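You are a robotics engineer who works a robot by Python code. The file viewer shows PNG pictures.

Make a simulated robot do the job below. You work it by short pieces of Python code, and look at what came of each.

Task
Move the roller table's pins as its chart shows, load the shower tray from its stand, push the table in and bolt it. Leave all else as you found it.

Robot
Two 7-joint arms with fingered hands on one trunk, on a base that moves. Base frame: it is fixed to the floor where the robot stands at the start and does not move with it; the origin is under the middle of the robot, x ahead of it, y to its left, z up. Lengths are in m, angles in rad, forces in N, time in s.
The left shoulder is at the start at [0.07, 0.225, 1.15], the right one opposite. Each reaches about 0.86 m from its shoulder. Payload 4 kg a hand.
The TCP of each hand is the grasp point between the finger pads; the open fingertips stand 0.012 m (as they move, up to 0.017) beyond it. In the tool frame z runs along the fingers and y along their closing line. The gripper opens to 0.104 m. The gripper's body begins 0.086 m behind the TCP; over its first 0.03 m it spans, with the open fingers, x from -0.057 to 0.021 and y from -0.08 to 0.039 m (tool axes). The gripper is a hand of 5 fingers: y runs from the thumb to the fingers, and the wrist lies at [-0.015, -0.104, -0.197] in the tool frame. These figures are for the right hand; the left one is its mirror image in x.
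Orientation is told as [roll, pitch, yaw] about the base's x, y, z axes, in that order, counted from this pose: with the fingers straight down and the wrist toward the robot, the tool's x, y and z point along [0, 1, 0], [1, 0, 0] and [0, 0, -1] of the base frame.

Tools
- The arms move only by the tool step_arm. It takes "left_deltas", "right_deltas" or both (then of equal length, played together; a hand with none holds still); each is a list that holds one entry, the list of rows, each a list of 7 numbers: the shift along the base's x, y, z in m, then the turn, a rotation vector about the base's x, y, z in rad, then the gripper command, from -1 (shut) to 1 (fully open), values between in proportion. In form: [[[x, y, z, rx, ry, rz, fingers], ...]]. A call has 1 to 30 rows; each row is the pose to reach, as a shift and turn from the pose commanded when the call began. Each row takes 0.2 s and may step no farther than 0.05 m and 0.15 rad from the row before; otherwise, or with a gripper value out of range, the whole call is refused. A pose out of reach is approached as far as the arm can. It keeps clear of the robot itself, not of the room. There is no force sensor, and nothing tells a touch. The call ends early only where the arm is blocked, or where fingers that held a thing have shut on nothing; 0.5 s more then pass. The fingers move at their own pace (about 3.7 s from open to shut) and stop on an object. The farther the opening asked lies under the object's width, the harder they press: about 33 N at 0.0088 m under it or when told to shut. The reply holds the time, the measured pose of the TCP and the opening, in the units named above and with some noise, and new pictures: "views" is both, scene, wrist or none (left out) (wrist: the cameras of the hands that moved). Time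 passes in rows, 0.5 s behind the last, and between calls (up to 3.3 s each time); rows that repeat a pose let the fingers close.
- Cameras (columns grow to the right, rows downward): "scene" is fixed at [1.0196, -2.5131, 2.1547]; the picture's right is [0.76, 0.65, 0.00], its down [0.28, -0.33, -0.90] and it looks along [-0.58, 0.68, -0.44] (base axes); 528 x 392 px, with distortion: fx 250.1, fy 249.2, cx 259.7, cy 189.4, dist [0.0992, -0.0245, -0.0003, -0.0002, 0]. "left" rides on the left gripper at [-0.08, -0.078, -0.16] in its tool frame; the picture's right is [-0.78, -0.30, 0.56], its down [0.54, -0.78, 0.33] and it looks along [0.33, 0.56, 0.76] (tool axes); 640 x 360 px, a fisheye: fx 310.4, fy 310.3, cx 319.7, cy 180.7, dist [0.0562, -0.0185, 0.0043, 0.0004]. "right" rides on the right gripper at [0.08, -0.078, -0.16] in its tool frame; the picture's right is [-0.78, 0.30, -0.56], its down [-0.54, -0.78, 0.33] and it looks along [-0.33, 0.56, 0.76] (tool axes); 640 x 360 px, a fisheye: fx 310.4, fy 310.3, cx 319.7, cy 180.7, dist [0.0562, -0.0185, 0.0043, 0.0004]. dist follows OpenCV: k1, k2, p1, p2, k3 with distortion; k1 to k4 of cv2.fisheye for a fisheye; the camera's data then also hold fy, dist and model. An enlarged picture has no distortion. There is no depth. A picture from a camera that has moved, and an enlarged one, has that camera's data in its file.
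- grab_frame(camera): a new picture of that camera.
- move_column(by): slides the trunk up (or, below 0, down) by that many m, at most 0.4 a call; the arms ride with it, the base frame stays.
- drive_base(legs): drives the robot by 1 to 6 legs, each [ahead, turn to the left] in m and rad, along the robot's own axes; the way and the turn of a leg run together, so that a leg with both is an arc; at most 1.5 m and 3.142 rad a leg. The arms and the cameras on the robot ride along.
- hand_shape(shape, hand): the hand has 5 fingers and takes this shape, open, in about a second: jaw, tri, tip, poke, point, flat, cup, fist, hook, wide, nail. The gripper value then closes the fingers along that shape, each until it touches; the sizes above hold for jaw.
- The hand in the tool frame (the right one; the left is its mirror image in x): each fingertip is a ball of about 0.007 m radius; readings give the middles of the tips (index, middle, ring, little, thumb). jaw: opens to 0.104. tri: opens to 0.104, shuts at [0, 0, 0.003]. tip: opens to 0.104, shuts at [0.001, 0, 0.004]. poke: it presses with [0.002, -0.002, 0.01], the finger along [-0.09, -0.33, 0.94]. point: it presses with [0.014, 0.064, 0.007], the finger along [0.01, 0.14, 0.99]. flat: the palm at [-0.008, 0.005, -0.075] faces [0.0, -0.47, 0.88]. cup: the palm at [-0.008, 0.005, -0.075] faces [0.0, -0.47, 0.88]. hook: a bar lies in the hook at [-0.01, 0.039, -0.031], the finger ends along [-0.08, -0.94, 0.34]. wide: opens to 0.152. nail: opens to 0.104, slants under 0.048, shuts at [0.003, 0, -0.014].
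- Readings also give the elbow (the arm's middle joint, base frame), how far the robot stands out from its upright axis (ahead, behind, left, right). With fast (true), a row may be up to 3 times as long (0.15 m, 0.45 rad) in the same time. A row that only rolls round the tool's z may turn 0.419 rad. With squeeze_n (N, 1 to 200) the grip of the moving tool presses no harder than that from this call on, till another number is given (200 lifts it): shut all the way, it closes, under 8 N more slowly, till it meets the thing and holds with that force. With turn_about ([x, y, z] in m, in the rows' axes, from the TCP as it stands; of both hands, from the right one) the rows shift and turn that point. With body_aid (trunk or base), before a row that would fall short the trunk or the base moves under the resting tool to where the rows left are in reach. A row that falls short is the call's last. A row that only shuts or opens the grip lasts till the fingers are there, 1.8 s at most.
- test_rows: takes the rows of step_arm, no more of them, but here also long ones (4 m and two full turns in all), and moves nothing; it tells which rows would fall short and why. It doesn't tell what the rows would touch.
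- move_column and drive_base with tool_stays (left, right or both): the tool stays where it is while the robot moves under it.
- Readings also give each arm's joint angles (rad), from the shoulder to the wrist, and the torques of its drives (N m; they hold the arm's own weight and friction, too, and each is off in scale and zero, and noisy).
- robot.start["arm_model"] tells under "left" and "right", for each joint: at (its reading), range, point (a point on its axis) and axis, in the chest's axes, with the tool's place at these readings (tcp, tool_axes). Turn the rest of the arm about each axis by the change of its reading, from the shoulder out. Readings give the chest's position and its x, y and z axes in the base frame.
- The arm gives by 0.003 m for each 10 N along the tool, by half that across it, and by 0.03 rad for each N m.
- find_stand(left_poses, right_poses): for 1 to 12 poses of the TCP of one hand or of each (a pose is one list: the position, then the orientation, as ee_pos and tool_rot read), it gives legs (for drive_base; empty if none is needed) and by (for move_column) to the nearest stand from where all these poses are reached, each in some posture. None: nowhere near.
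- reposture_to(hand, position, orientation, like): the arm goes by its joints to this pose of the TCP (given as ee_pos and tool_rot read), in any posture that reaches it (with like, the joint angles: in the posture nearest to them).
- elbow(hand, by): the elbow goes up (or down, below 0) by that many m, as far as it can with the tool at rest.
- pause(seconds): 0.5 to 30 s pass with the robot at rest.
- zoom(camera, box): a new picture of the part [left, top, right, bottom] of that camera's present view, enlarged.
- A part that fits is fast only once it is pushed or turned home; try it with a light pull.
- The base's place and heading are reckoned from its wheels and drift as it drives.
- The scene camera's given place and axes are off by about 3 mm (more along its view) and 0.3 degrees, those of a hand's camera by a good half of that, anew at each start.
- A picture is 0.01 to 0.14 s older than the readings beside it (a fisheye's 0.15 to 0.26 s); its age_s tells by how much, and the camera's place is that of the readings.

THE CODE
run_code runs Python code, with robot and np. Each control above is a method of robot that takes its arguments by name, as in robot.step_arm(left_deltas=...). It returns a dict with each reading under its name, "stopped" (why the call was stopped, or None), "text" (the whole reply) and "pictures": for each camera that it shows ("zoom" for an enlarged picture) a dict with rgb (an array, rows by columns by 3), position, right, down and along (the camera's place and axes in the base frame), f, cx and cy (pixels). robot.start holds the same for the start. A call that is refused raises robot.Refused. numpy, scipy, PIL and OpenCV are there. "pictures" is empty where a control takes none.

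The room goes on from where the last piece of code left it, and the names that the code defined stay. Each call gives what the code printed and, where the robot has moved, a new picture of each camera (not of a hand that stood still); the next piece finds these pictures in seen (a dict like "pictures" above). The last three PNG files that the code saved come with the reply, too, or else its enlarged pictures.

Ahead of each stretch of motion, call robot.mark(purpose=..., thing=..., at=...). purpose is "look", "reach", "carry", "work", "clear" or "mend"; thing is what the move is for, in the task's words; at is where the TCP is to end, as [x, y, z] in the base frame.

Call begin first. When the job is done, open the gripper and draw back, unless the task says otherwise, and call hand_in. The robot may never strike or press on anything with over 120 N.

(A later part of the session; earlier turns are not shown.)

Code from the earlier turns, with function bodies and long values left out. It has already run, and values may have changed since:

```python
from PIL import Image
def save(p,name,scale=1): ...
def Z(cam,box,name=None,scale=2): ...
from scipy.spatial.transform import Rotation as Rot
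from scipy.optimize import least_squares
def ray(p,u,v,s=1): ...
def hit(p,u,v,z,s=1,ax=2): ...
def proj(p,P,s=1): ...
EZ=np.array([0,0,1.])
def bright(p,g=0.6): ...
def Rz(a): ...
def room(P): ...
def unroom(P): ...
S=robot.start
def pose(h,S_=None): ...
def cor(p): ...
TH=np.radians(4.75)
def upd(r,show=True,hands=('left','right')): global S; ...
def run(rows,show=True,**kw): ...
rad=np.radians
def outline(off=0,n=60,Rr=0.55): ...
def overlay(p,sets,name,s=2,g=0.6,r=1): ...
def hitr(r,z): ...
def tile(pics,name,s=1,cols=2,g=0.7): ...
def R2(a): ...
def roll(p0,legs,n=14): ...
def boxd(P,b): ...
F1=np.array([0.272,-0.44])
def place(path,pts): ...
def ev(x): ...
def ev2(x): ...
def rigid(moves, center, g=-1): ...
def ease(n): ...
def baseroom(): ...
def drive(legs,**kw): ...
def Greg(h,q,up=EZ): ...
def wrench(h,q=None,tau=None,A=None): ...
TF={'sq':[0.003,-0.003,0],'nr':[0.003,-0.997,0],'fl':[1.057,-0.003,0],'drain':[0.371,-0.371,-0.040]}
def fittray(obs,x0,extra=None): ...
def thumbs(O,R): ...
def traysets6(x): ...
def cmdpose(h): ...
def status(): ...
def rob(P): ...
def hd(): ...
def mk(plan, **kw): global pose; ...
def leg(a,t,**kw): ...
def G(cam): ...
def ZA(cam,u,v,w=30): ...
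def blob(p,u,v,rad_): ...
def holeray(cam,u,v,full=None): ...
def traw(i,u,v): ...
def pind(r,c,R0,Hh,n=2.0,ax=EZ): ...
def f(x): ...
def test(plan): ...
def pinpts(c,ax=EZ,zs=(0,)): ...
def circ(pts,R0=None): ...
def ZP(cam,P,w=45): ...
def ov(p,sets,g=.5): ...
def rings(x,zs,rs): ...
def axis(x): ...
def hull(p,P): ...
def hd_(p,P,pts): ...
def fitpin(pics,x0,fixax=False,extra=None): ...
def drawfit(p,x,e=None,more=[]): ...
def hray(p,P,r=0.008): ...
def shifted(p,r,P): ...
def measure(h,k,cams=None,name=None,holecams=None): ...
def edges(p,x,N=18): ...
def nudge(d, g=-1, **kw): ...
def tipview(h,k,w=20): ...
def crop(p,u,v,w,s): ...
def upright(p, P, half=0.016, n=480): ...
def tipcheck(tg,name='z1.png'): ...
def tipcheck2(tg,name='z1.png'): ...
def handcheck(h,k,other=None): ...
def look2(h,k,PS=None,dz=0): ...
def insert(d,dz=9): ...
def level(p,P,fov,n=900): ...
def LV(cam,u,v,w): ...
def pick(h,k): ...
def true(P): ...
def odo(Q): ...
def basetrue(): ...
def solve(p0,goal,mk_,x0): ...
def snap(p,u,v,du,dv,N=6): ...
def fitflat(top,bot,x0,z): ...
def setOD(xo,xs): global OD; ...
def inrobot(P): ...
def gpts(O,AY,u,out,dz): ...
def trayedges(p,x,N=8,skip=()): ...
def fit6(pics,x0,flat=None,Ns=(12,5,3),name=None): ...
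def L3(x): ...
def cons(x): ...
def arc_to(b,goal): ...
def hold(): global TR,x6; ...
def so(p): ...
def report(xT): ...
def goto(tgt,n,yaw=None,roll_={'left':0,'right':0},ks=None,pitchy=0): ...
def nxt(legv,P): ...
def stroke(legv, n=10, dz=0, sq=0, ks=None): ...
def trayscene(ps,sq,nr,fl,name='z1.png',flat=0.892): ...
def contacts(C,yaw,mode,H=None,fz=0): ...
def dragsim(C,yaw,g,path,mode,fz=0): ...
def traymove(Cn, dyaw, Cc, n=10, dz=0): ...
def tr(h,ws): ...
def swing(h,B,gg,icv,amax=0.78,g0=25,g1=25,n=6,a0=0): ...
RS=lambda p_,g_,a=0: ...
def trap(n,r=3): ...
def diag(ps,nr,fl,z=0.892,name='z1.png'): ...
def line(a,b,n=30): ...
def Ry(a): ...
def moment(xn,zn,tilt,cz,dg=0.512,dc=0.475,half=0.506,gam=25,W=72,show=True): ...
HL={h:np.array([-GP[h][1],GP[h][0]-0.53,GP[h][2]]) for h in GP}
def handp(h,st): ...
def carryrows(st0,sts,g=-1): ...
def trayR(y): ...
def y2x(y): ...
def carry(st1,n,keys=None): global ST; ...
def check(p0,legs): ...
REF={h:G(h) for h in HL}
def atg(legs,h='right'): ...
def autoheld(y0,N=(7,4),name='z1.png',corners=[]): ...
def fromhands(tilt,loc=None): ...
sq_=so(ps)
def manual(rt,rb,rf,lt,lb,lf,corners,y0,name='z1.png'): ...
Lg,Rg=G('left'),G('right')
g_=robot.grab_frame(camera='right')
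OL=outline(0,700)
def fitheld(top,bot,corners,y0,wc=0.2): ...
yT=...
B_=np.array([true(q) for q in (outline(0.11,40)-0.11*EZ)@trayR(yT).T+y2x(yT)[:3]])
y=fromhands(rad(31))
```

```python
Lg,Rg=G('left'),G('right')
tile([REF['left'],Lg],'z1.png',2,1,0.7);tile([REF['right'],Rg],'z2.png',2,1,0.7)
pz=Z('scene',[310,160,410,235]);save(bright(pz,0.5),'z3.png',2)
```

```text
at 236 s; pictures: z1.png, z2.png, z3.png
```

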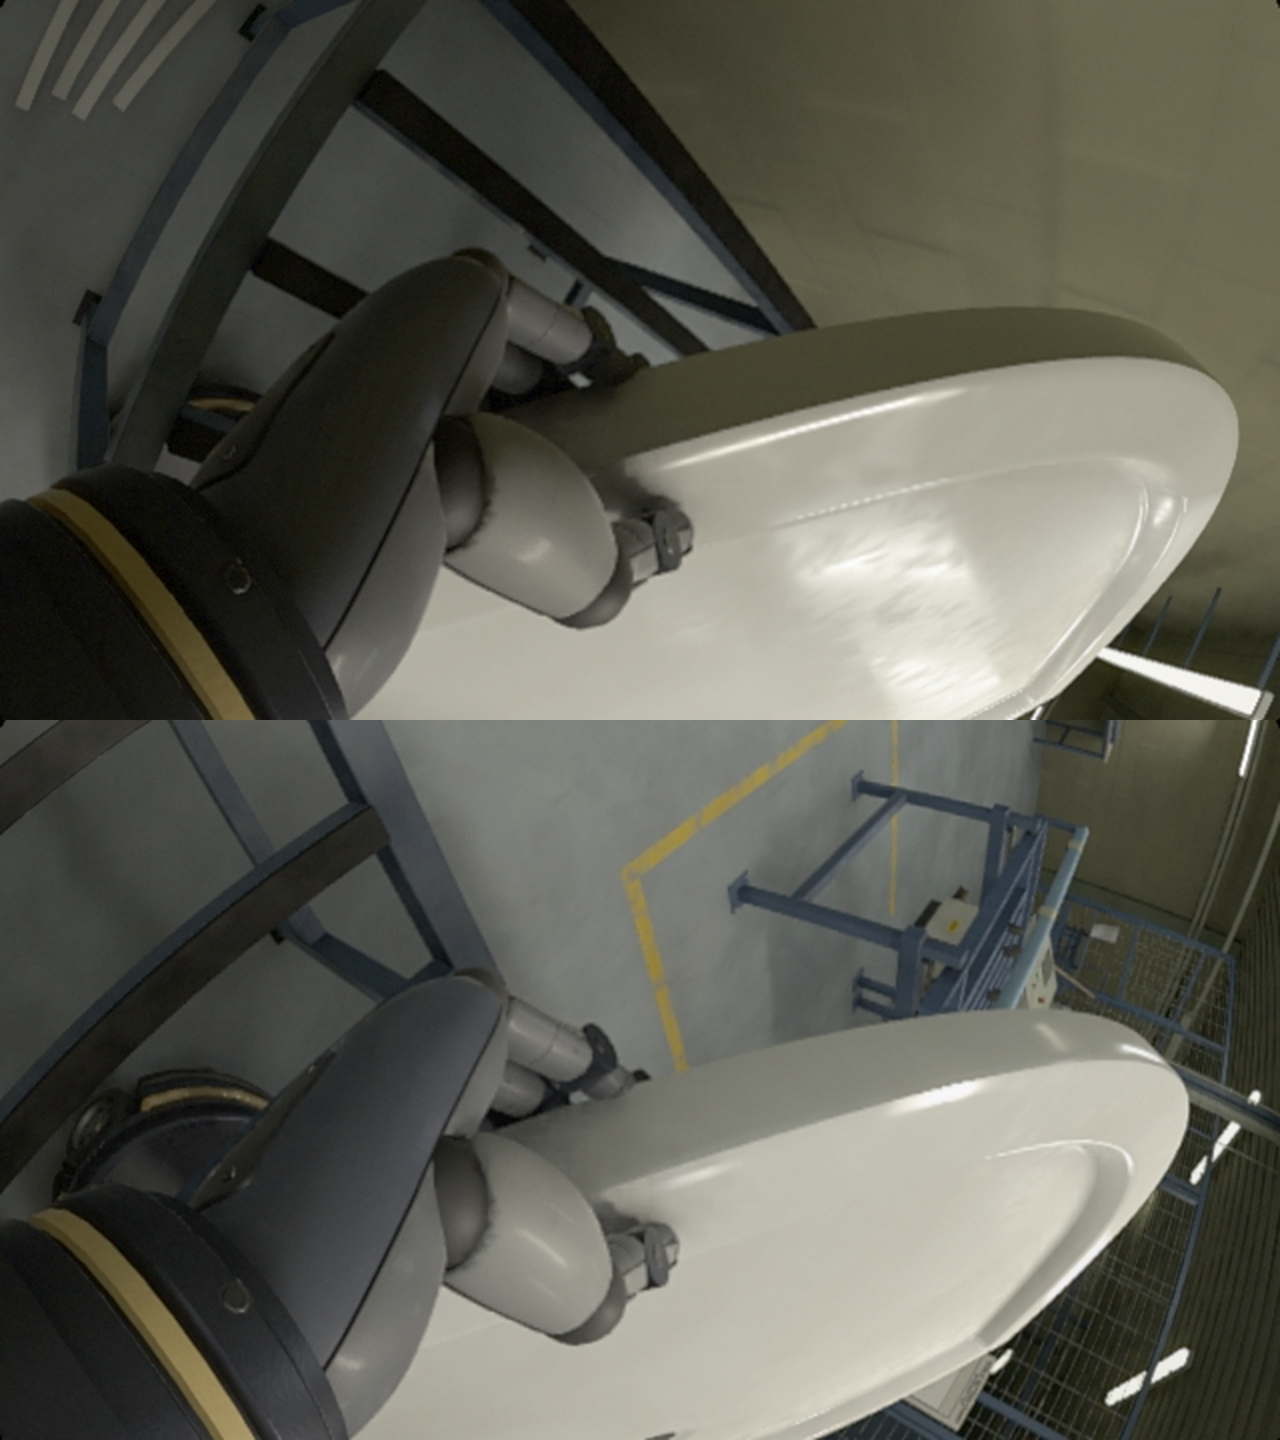

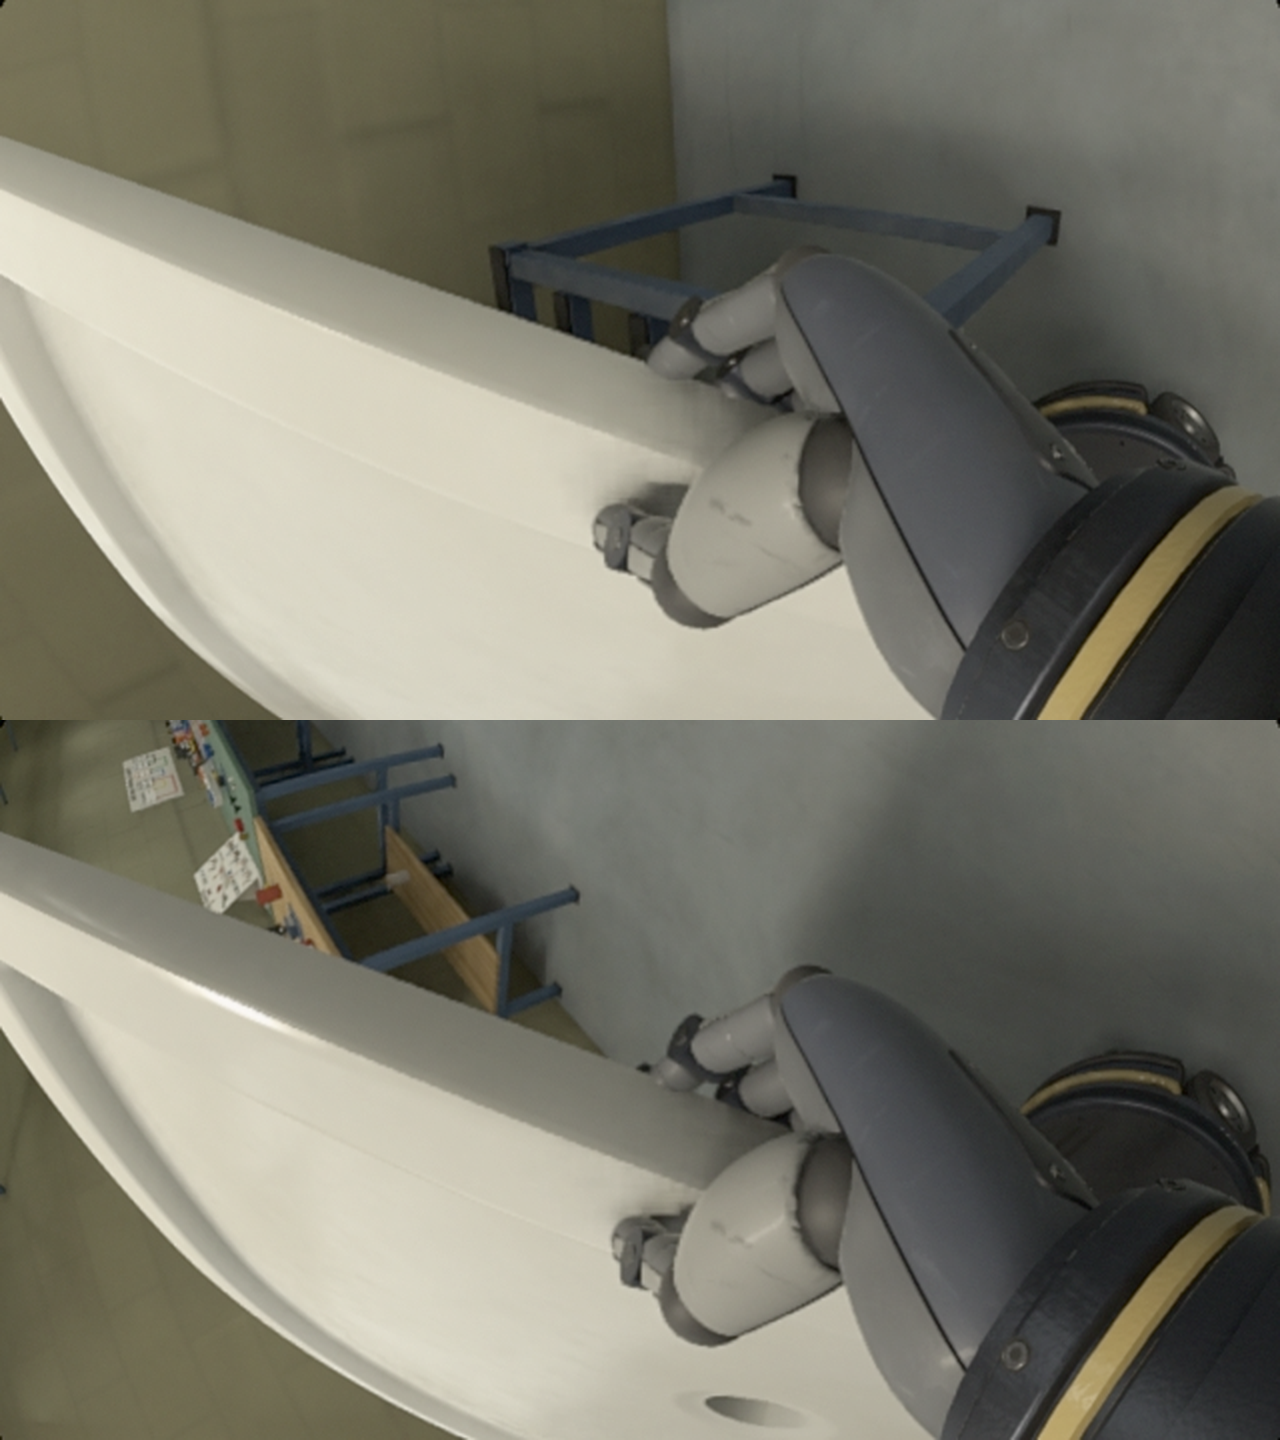

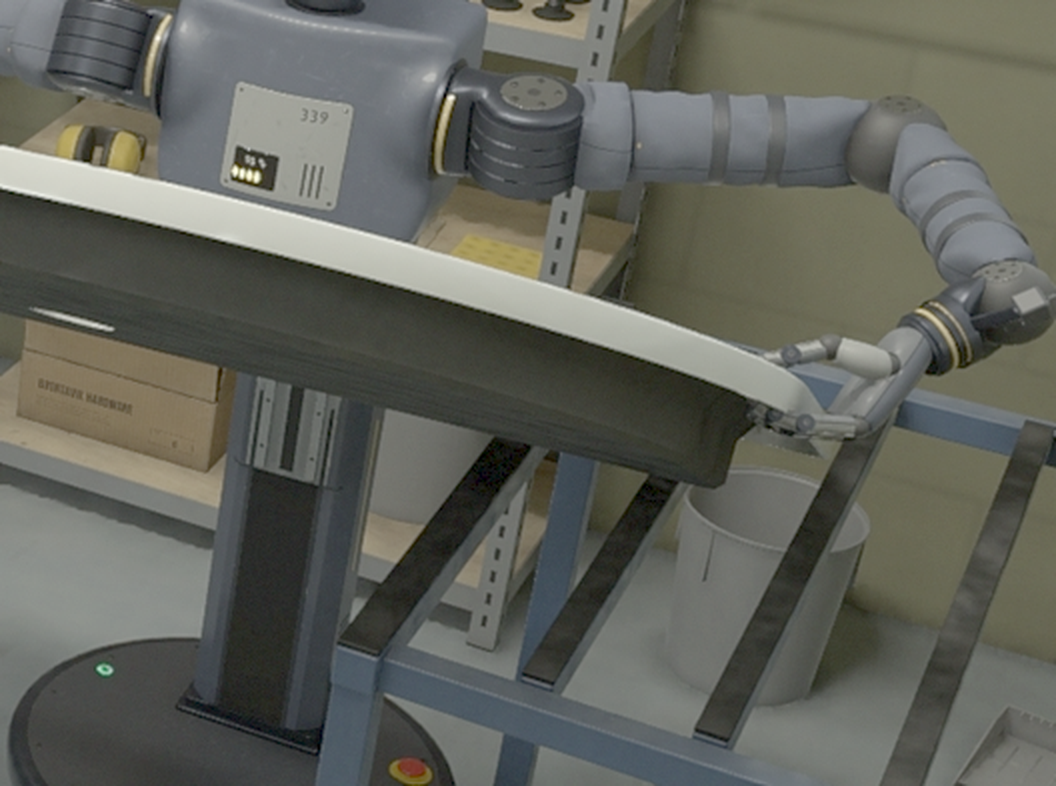

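```python
CAMT={'left':([-0.08,-0.078,-0.16],[-0.78,-0.30,0.56],[0.54,-0.78,0.33]),'right':([0.08,-0.078,-0.16],[-0.78,0.30,-0.56],[-0.54,-0.78,0.33])}
def fitone(h,p_,top,bot,pts,y0):
    rt=[ray(p_,u/2-.25,v/2-.25) for u,v in top];rb=[ray(p_,u/2-.25,v/2-.25) for u,v in bot]
    import io,contextlib
    buf=io.StringIO()
    with contextlib.redirect_stdout(buf): y=fitheld(rt,rb,[(k,ray(p_,u/2-.25,v/2-.25)) for k,u,v in pts],y0)
    c0,r0,d0=map(np.array,CAMT[h]);Rc=Rot.align_vectors([p_['right'],p_['down']],[r0,d0])[0].as_matrix();tcp=p_['position']-Rc@c0
    R=trayR(y);print(h,'tcp in tray',R.T@(tcp-y2x(y)[:3]),buf.getvalue().split('\n')[0]);return y
y0=fromhands(rad(31))
fitone('left',Lg,[(700,1151-720),(900,1089-720),(1100,1056-720),(1188,1110-720),(1110,1255-720),(860,1420-720)],[(680,1071-720),(850,1030-720),(1030,1008-720)],[('nr',990,1353-720)],y0)
fitone('right',Rg,[(100,937-720),(400,1063-720),(660,1176-720),(60,1130-720),(230,1298-720),(450,1421-720)],[(30,842-720),(300,941-720),(600,1054-720)],[('drain',757,1411-720)],y0)
qz=cor(pz)
for u,v in((510,440),(663,477),(722,486)):
    o,d=ray(qz,u/2,v/2);print([room(hitr((o,d),z)).round(3).tolist() for z in(0.782,0.80)])
print('col foot',[room(hit(qz,u/2,v/2,0.30)).round(3) for u,v in((178,707),(318,753))])
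print('pred',y0,true(y2x(y0)[:3]+trayR(y0)@[0.9,-0.078,-0.11]))
```

```text
left tcp in tray [ 1.0473 -0.467   0.0023] near edge [-0.027   0.0322  0.8363] roll,tilt,yaw [ 2.8 31.2 -5.1] res [0.3, -0.3, -0.0, 0.4, -2.0, -0.2, -0.1, 0.1, -0.2, 0.2, -0.4, 0.2]
right tcp in tray [ 0.0286 -0.5656 -0.0065] near edge [-0.0282  0.043   0.8146] roll,tilt,yaw [ 2.8 33.3 -4. ] res [-0.6, -1.2, 0.4, -0.4, 0.0, 0.5, 0.5, 0.3, 0.1, 0.2, -0.3, 0.3]
[[0.265, 0.046, 0.782], [0.272, 0.011, 0.8]]
[[0.419, 0.058, 0.782], [0.424, 0.023, 0.8]]
[[0.473, 0.074, 0.782], [0.478, 0.039, 0.8]]
col foot [array([-0.057,  0.057,  0.3  ]), array([0.115, 0.064, 0.3  ])]
pred [-0.033   0.0161  0.847   0.0176  0.5411 -0.0163] [ 0.3946 -0.0248  0.7985]
at 236 s; pictures: none, as the robot has not moved
```

```python
Skeep=S
S={**S,'robot x, y, heading':[-0.0079,0.0957,-0.344]}
yr=np.r_[-0.024,0.011,0.885,0,rad(33.5),0]
fitone('left',REF['left'],[(700,434),(900,386),(1100,355),(1238,440),(1160,583),(1080,668)],[(700,354),(850,323),(1030,306)],[('nr',1040,708)],yr)
fitone('right',REF['right'],[(100,237),(400,361),(660,455),(60,497),(150,610),(260,705)],[(30,146),(300,249),(600,346)],[],yr)
S=Skeep
qa_=cor(Z('scene',[260,125,440,275]));qb_=cor(Z('scene',[220,125,400,275]));save(bright(qb_,0.5),'z1.png',2)
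PTS=np.array([TF['nr'],[.371,-.371,-.11],[.975,-.085,-.11],[.085,-.915,-.11]])
def hands_fit(q_,uv,HP):
    def f(x):
        R=Rz(x[5])@Ry(-x[4])@Rot.from_rotvec([x[3],0,0]).as_matrix()@Rz(np.pi/2);O=x[:3]-R@[.53,0,0]
        loc=[R.T@(p_-O) for p_ in HP]
        return np.r_[(2*proj(q_,O+PTS@R.T)-uv).ravel()/2,(loc[0][2]+.01)/.005,(loc[1][2]+.012)/.005,(loc[0][0]-1.035)/.015,(loc[1][0]-.028)/.015]
    s=least_squares(f,np.r_[0,0.08,0.86,0,0.55,-1.47]);x=s.x;R=Rz(x[5])@Ry(-x[4])@Rot.from_rotvec([x[3],0,0]).as_matrix()@Rz(np.pi/2);O=x[:3]-R@[.53,0,0]
    print(room(x[:3]),np.degrees([x[3],x[4],x[5]-TH]),[(R.T@(p_-O)).round(3) for p_ in HP],s.fun.round(1))
hands_fit(qa_,np.array([(80,149),(357,317),(683,411),(128,222)]),[unroom(true(np.array(p_))) for p_ in([0.5495,-0.2475,1.1564],[-0.4438,-0.3881,1.1666])])
hands_fit(qb_,np.array([(277,189),(558,340),(885,428),(328,258)]),[unroom(true(np.array(p_))) for p_ in([0.5461,-0.2512,1.11],[-0.4479,-0.3852,1.1116])])
```

```text
left tcp in tray [ 1.0313 -0.4867 -0.0139] near edge [-0.0345  0.0353  0.8974] roll,tilt,yaw [ 1.6 31.9 -3.1] res [-0.2, 0.2, 0.0, -0.2, 0.2, 0.3, 0.0, 0.1, -0.0, -0.2, -0.0, -0.1]
right tcp in tray [ 0.0301 -0.5629 -0.0146] near edge [-0.045   0.0132  0.8727] roll,tilt,yaw [ 0.5 33.4 -0.4] res [-0.1, 0.1, -0.0, -0.1, 0.1, -0.0, -0.3, 0.9, -0.4]
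[0.0235 0.0927 0.9099] [ -0.6884  31.6445 -86.7044] [array([ 1.013, -0.513, -0.021]), array([ 0.01 , -0.513, -0.021])] [ 1.  -1.3  0.4  0.1 -0.7  1.2 -2.   2.6 -2.1 -1.8 -1.5 -1.2]
[0.0294 0.1306 0.8547] [  0.7227  29.911  -89.1633] [array([ 1.021, -0.535, -0.02 ]), array([ 0.019, -0.562, -0.021])] [ 1.5 -1.1  1.1 -0.1 -0.9  1.1 -2.7  2.7 -1.9 -1.7 -0.9 -0.6]
at 236 s; pictures: z1.png
```

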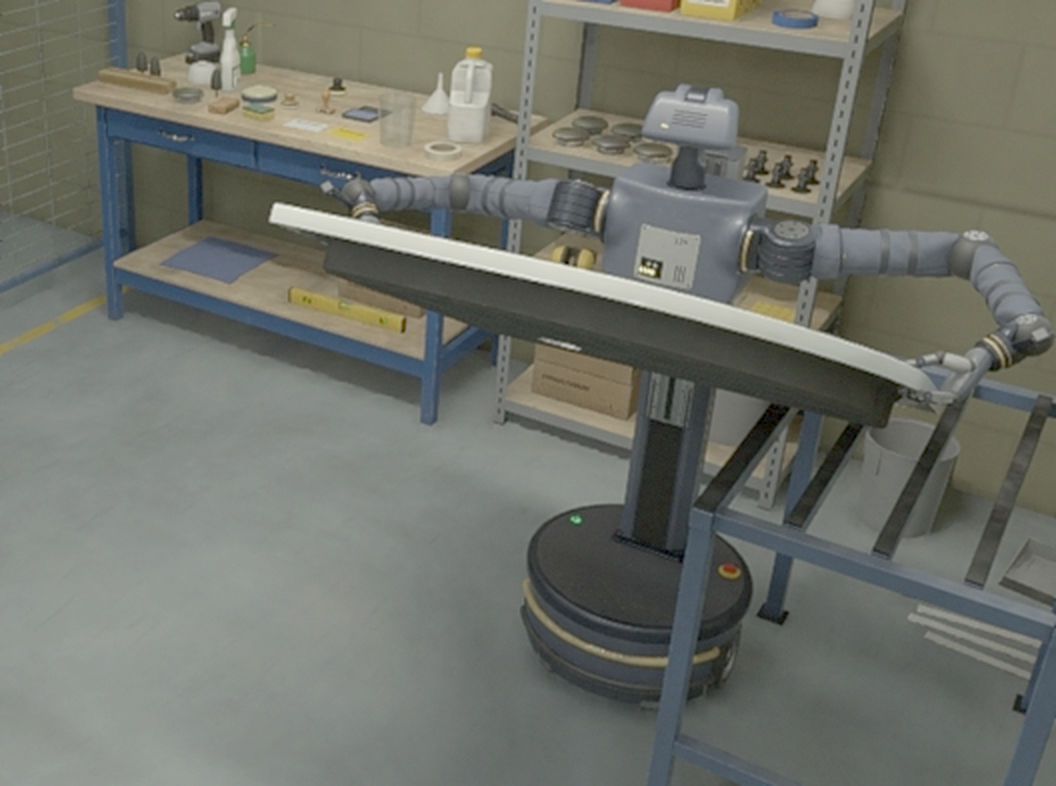

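```python
def shift(d,rv=(0,0,0),ks=None,n=4):
    rows={}
    for h in HL:
        dd=Rz(hd())@np.array(d[h] if isinstance(d,dict) else d,float);rr=Rz(hd())@np.array(rv[h] if isinstance(rv,dict) else rv,float)
        rows[h+'_deltas']=[[[*map(float,dd*k),*map(float,rr*k),-1] for k in (ease(n) if ks is None else ks)]]
    return rows
rows=shift({'left':[0.045,-0.001,0.035],'right':[0.047,0.001,0.047]},[0,0.10,0],list(ease(6))+[1])
robot.mark(purpose='mend',thing='shower tray',at=[float(v) for v in pose('right')[0]+rows['right_deltas'][0][-1][:3]])
r=run(rows);status()
ps=Z('scene',[250,135,410,255]);save(bright(ps,0.55),'z1.png',2)
Lg,Rg=G('left'),G('right');tile([Lg,Rg],'z2.png',2,1,0.7)
```

```text
t 237.5 stopped None base [-0.0076, 0.094, -1.461] chest z 1.1497
  left [0.5532, -0.2944, 1.136] [-1.772, 1.071, -1.225] w 0.0105 q [1.351, 1.805, -1.246, 1.436, 2.651, -1.285, 1.295] tau [20.49, 10.87, 26.74, -3.66, 9.5, 3.98, 0.5] el [0.5376, 0.1381, 1.1671]
  right [-0.4426, -0.4297, 1.1536] [1.858, 1.071, -1.634] w 0.0142 q [2.054, 1.742, -1.751, 1.482, -0.675, 1.288, -1.637] tau [18.39, -16.49, 20.22, -1.41, 8.57, -7.35, 0.53] el [-0.5528, -0.0059, 1.131]
  NOTE ["left joints allow a turn about the tool's z of: [1.92, -0.873]", "right joints allow a turn about the tool's z of: [1.047, -1.396]"]
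 lean [ 0.0096 -0.0003] chest off [ 0.0101 -0.0004  1.1497]
  left cmd [0.4376 0.5135 1.156 ] meas [0.4475 0.5149 1.136 ] rot cmd [-0.143 -0.472 -0.068] meas [-0.191 -0.481 -0.075] F [ 2.6  2.1 50.1 -0.3 -0.1  1. ]
    tips y [0.021, 0.0055, 0.0075, 0.0303, -0.0143] thumb x 0.0091
  right cmd [ 0.462  -0.4876  1.1763] meas [ 0.4729 -0.4898  1.1536] rot cmd [ 0.183 -0.491  0.032] meas [ 0.228 -0.492  0.054] F [  0.4 -20.6  36.3  -1.2  -1.8   0.8]
    tips y [0.0214, 0.0085, 0.0108, 0.0315, -0.0121] thumb x -0.0102
at 237 s; pictures: scene, right, left, z1.png, z2.png
```

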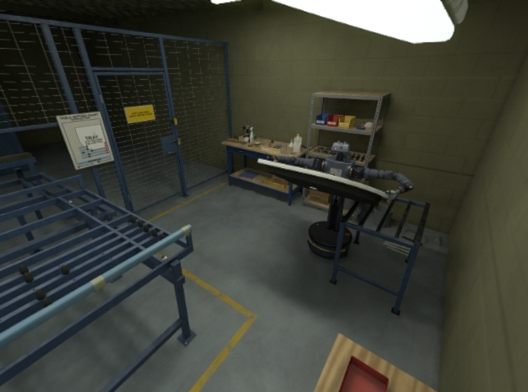

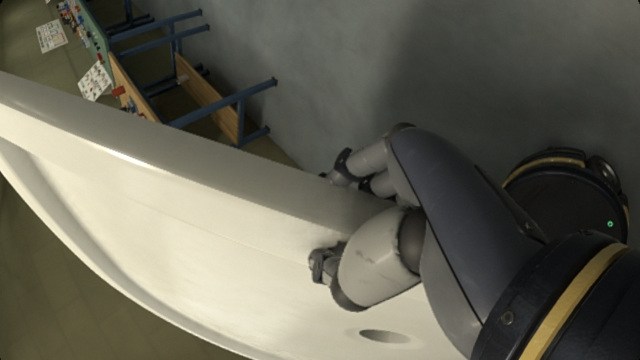

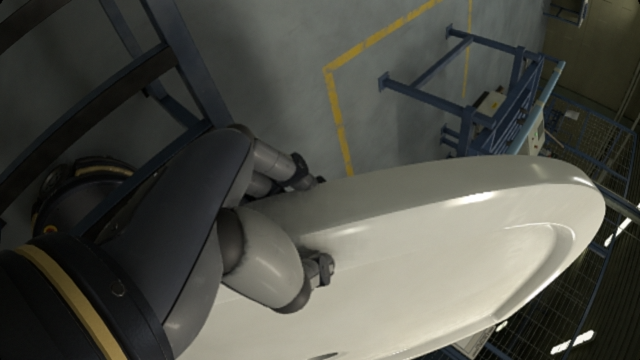

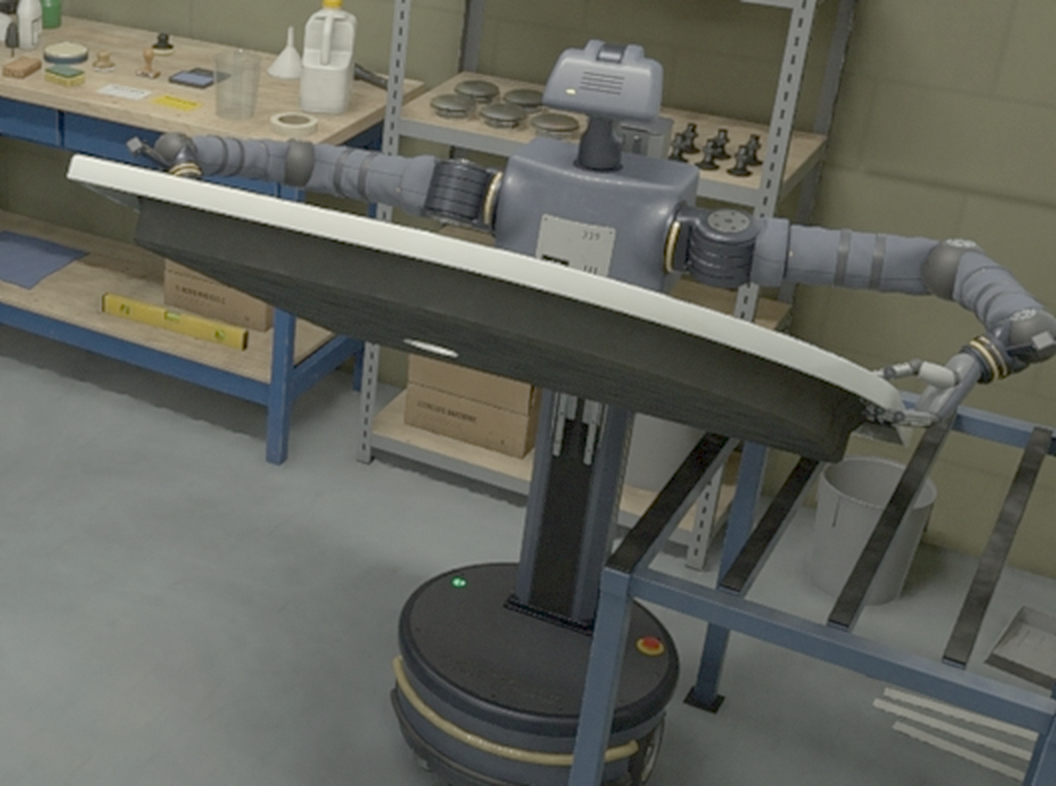

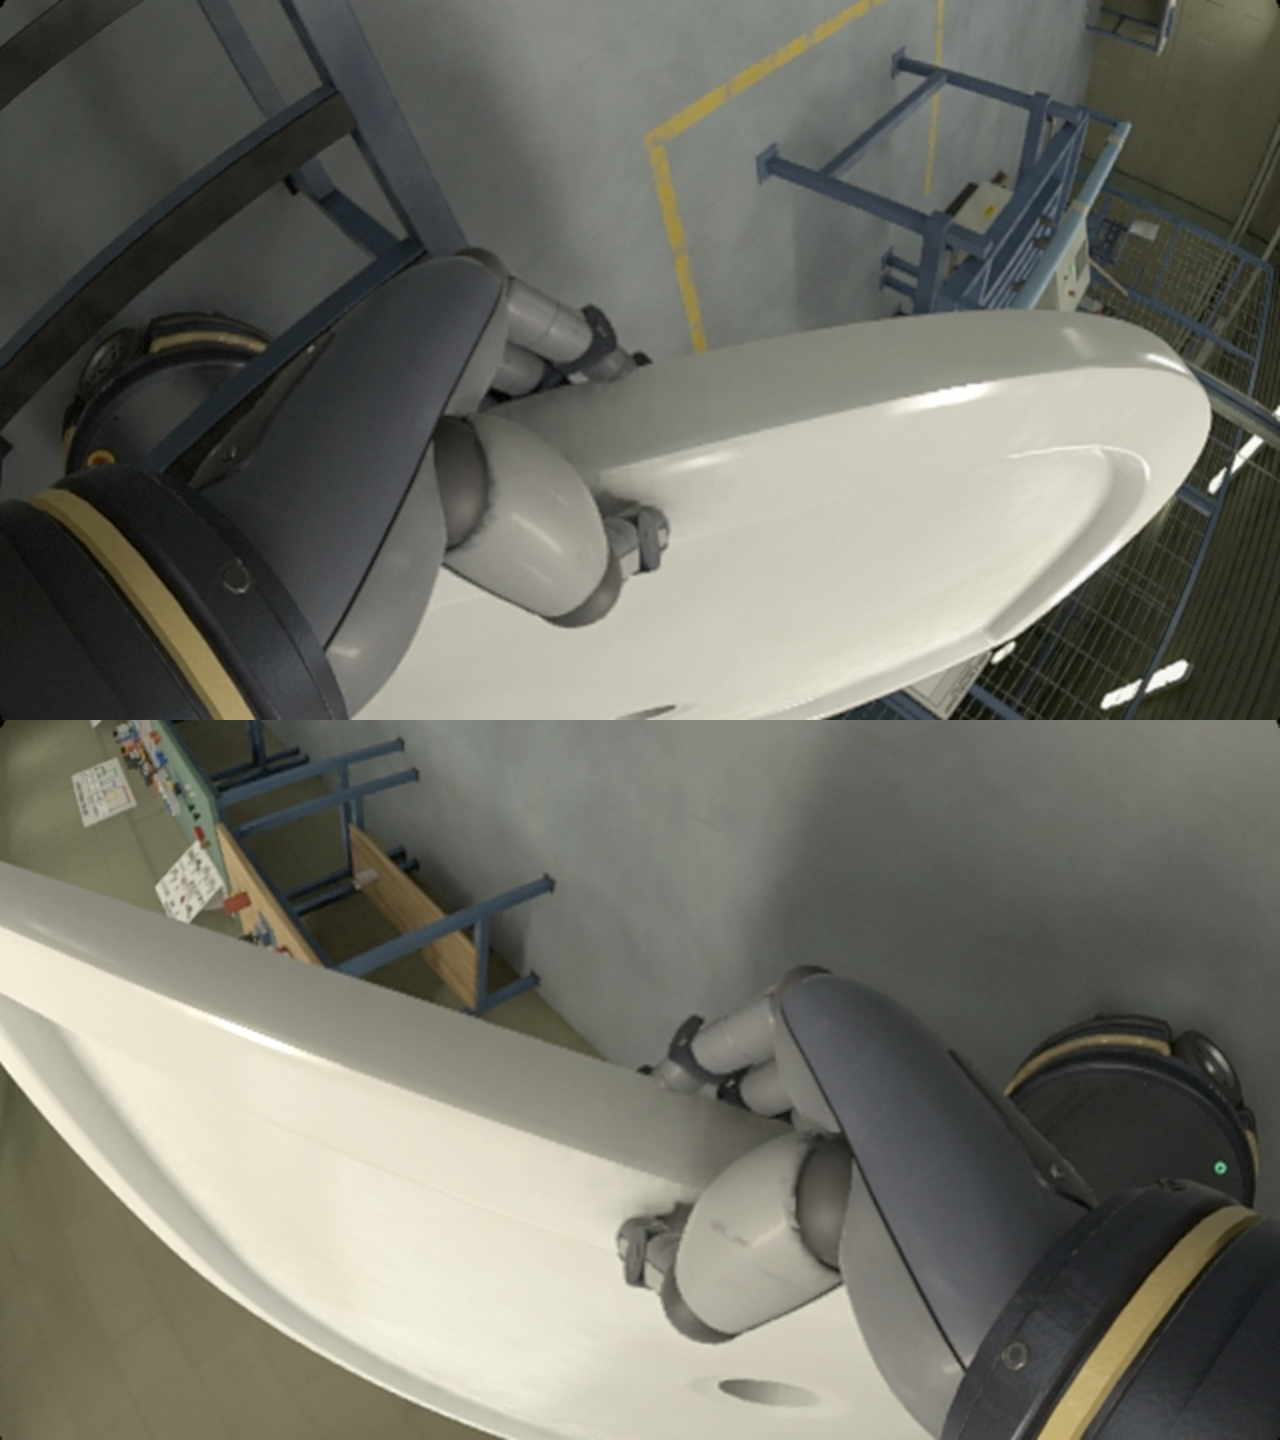

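```python
def RR2(p_,l): return [ray(p_,u/2-.25,v/2-.25) for u,v in l]
top=RR2(Lg,[(700,443),(900,393),(1110,367),(1210,425),(1120,557),(850,711)])+RR2(Rg,[(u,v-720) for u,v in[(100,962),(400,1082),(660,1180),(60,1120),(230,1280),(480,1417)]])
bot=RR2(Lg,[(680,355),(850,323),(1030,310)])+RR2(Rg,[(u,v-720) for u,v in[(30,871),(300,961),(600,1057)]])
yT=fitheld(top,bot,[('nr',RR2(Lg,[(1000,646)])[0]),('drain',RR2(Rg,[(770,672)])[0])],fromhands(rad(31)))
ims=[]
for p_ in(Lg,Rg):
    a_=np.linspace(0,6.28,30);overlay(p_,traysets6(y2x(yT))[:2]+[((np.c_[np.cos(a_),np.sin(a_),0*a_]*0.045+TF['drain'])@trayR(yT).T+y2x(yT)[:3],(0,0,255))]+[(np.array([odo([x,y,z]) for x,y in((-.55,-1.79),(-.55,-2.74),F1) for z in np.linspace(0,.7,8)]+[odo([-.59,y,1.02]) for y in np.linspace(-1.56,-2.96,10)]+[odo([x,y,.782]) for x in(.42,.57,.72) for y in np.linspace(-.41,.39,20)]),(255,255,0))],'tmp.jpg',2,0.7,2);ims.append(np.array(Image.open('tmp.jpg')))
tile(ims,'z1.png',1,1,1)
overlay(so(ps),traysets6(y2x(yT))[:2]+[((outline(0.085,40)-0.11*EZ)@trayR(yT).T+y2x(yT)[:3],(255,255,0))]+[(np.array([G(h)['position'] for h in HL]+[pose('left')[0]]),(255,0,255))],'z2.png',2,0.55,2)
hands_fit(cor(ps),np.array([(73,154),(431,348),(838,463),(135,242)]),[unroom(true(pose(h)[0])) for h in HL])
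```

```text
near edge [-0.0133  0.0341  0.8733] roll,tilt,yaw [ 1.1 30.5 -2.2] res [0.5, -0.4, -0.3, -0.2, -1.3, -0.1, -0.0, -0.3, 0.3, 0.9, 2.6, 2.5, 0.6, 0.2, -0.1, 1.4, 0.8, -0.6, 0.2, -0.6, -0.7, -1.0, 0.3, -2.2]
  left tcp in tray [ 1.028  -0.5142 -0.0081]
  right tcp in tray [ 0.025  -0.5782 -0.0059]
[0.0281 0.0979 0.8874] [  0.0329  29.6096 -89.4175] [array([ 1.028, -0.54 , -0.021]), array([ 0.024, -0.579, -0.023])] [ 1.8 -1.4  0.2 -0.3 -0.3  1.1 -2.6  3.1 -2.2 -2.2 -0.5 -0.3]
at 237 s; pictures: z1.png, z2.png
```

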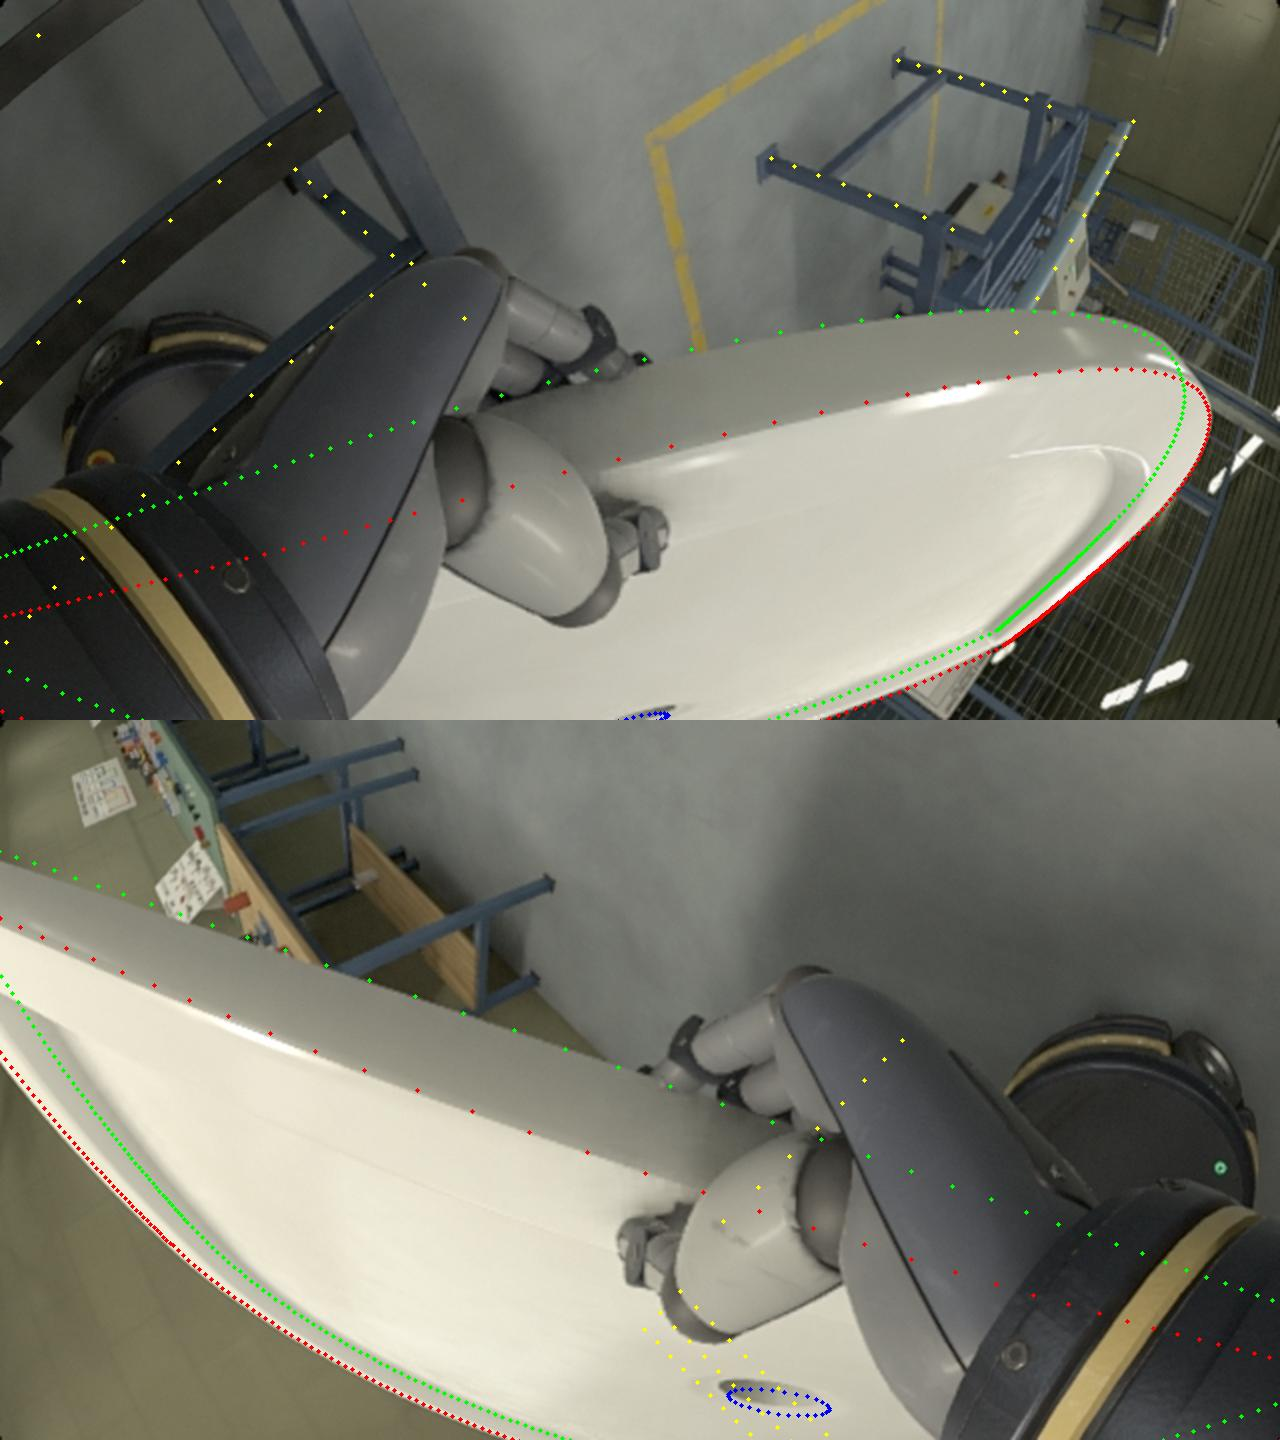

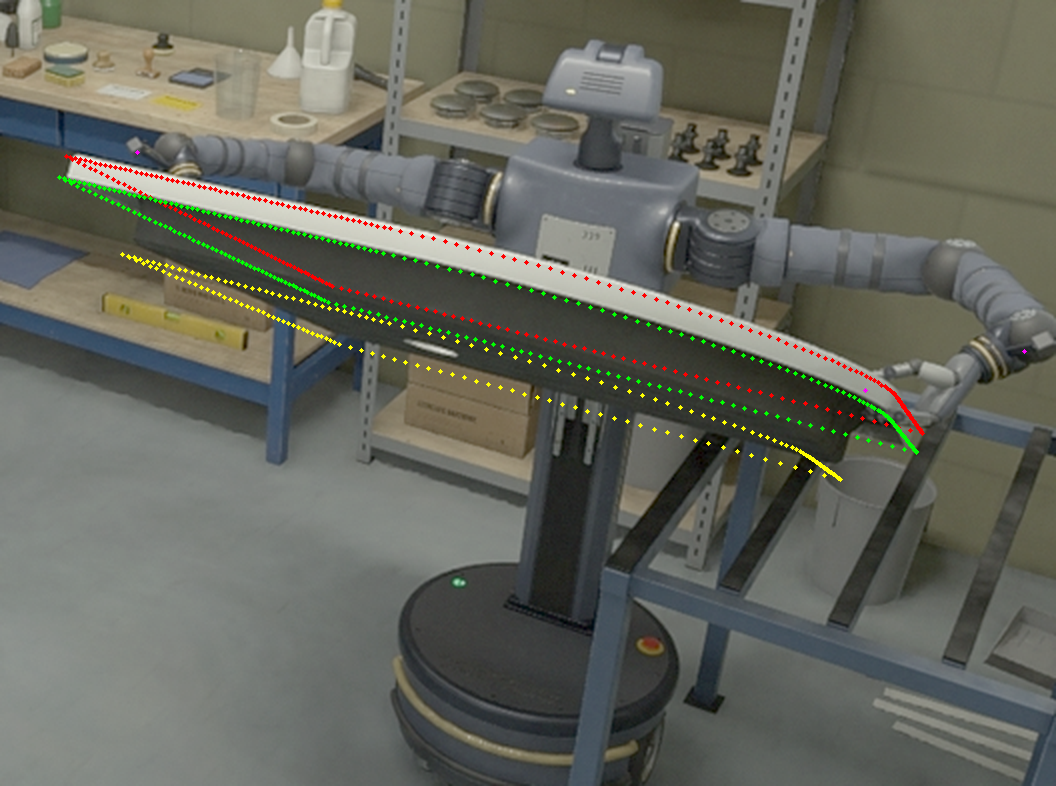

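```python
LOC={'left':np.array([0.519,0.498,-0.010]),'right':np.array([0.578,-0.505,-0.010])}
def Ty(y): return Rz(y[5])@Ry(-y[4])@Rot.from_rotvec([y[3],0,0]).as_matrix()
def heldrows(y0,ys,rolls=None,extra=None):
    rows={}
    for h,s in(('left',1),('right',-1)):
        p0=y0[:3]+Ty(y0)@LOC[h];rr=[]
        for i,y in enumerate(ys):
            d=y[:3]+Ty(y)@LOC[h]-p0;Rd=Rz(y[5]-y0[5])@Ry(-y[4]+y0[4]) if False else Ty(y)@Ty(y0).T
            if rolls is not None: Rd=Rot.from_rotvec(Ty(y)[:,0]*s*rolls[h][i]).as_matrix()@Rd
            if extra is not None: d=d+extra[h][i]
            rr.append([*map(float,Rz(hd())@d),*map(float,Rz(hd())@Rot.from_matrix(Rd).as_rotvec()),-1])
        rows[h+'_deltas']=[rr]
    return rows
y0=fromhands(rad(30.3),LOC);y1=np.r_[-0.013,0.025,0.925,y0[3]*0.5,rad(22.5),y0[5]*0.6];print(y0,y1)
ks=np.r_[ease(8),1,1,1];kr=np.r_[0,0,0,0,ease(6),1]
rows=heldrows(y0,[y0+(y1-y0)*k for k in ks],{'left':0.12*kr,'right':0.15*kr});print([np.round(v[0][-1],3) for v in rows.values()])
t=robot.test_rows(**rows)['text'];assert 'every row is in reach' in t,t[:200]
robot.mark(purpose='mend',thing='shower tray',at=[float(v) for v in pose('right')[0]+rows['right_deltas'][0][-1][:3]])
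r=run(rows);status()
ps=Z('scene',[250,135,410,255]);save(bright(ps,0.55),'z1.png',2)
Lg,Rg=G('left'),G('right');tile([Lg,Rg],'z2.png',2,1,0.7)
```

```text
[-0.0181  0.0315  0.8767  0.0141  0.5288 -0.0326] [-0.013   0.025   0.925   0.007   0.3927 -0.0195]
[array([ 0.002, -0.031, -0.018,  0.144, -0.09 ,  0.063, -1.   ]), array([ 0.004, -0.043, -0.02 ,  0.124,  0.152, -0.057, -1.   ])]
t 239.9 stopped None base [-0.0076, 0.094, -1.461] chest z 1.1494
  left [0.5539, -0.3269, 1.1208] [-1.501, 1.154, -0.933] w 0.0125 q [1.299, 1.717, -1.136, 1.412, 2.45, -1.29, 1.471] tau [22.67, 13.12, 27.1, -3.64, 7.21, 5.11, 0.56] el [0.5494, 0.1122, 1.1674]
  right [-0.4364, -0.4742, 1.1341] [1.535, 1.16, -1.974] w 0.0155 q [1.991, 1.613, -1.717, 1.415, -0.817, 1.276, -1.52] tau [21.14, -13.59, 20.16, -2.22, 6.14, -7.42, 0.26] el [-0.5493, -0.0426, 1.1494]
  NOTE ["left joints allow a turn about the tool's z of: [1.92, -0.873]", "right joints allow a turn about the tool's z of: [1.047, -1.396]"]
 lean [ 0.0104 -0.0001] chest off [0.0115 0.0002 1.1494]
  left cmd [0.4685 0.5124 1.1374] meas [0.4799 0.512  1.1208] rot cmd [-0.019 -0.35  -0.005] meas [-0.105 -0.361 -0.035] F [ 3.3  1.7 48.8  0.  -0.6  1.2]
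    tips y [0.021, 0.0081, 0.0097, 0.0312, -0.0175] thumb x 0.009
  right cmd [ 0.5054 -0.4882  1.1564] meas [ 0.5178 -0.4885  1.1341] rot cmd [ 0.04  -0.337 -0.004] meas [ 0.116 -0.363  0.017] F [ -0.7 -19.   32.3  -1.1  -1.2   0.5]
    tips y [0.0214, 0.0085, 0.0122, 0.0339, -0.0146] thumb x -0.0084
at 240 s; pictures: scene, right, left, z1.png, z2.png
```

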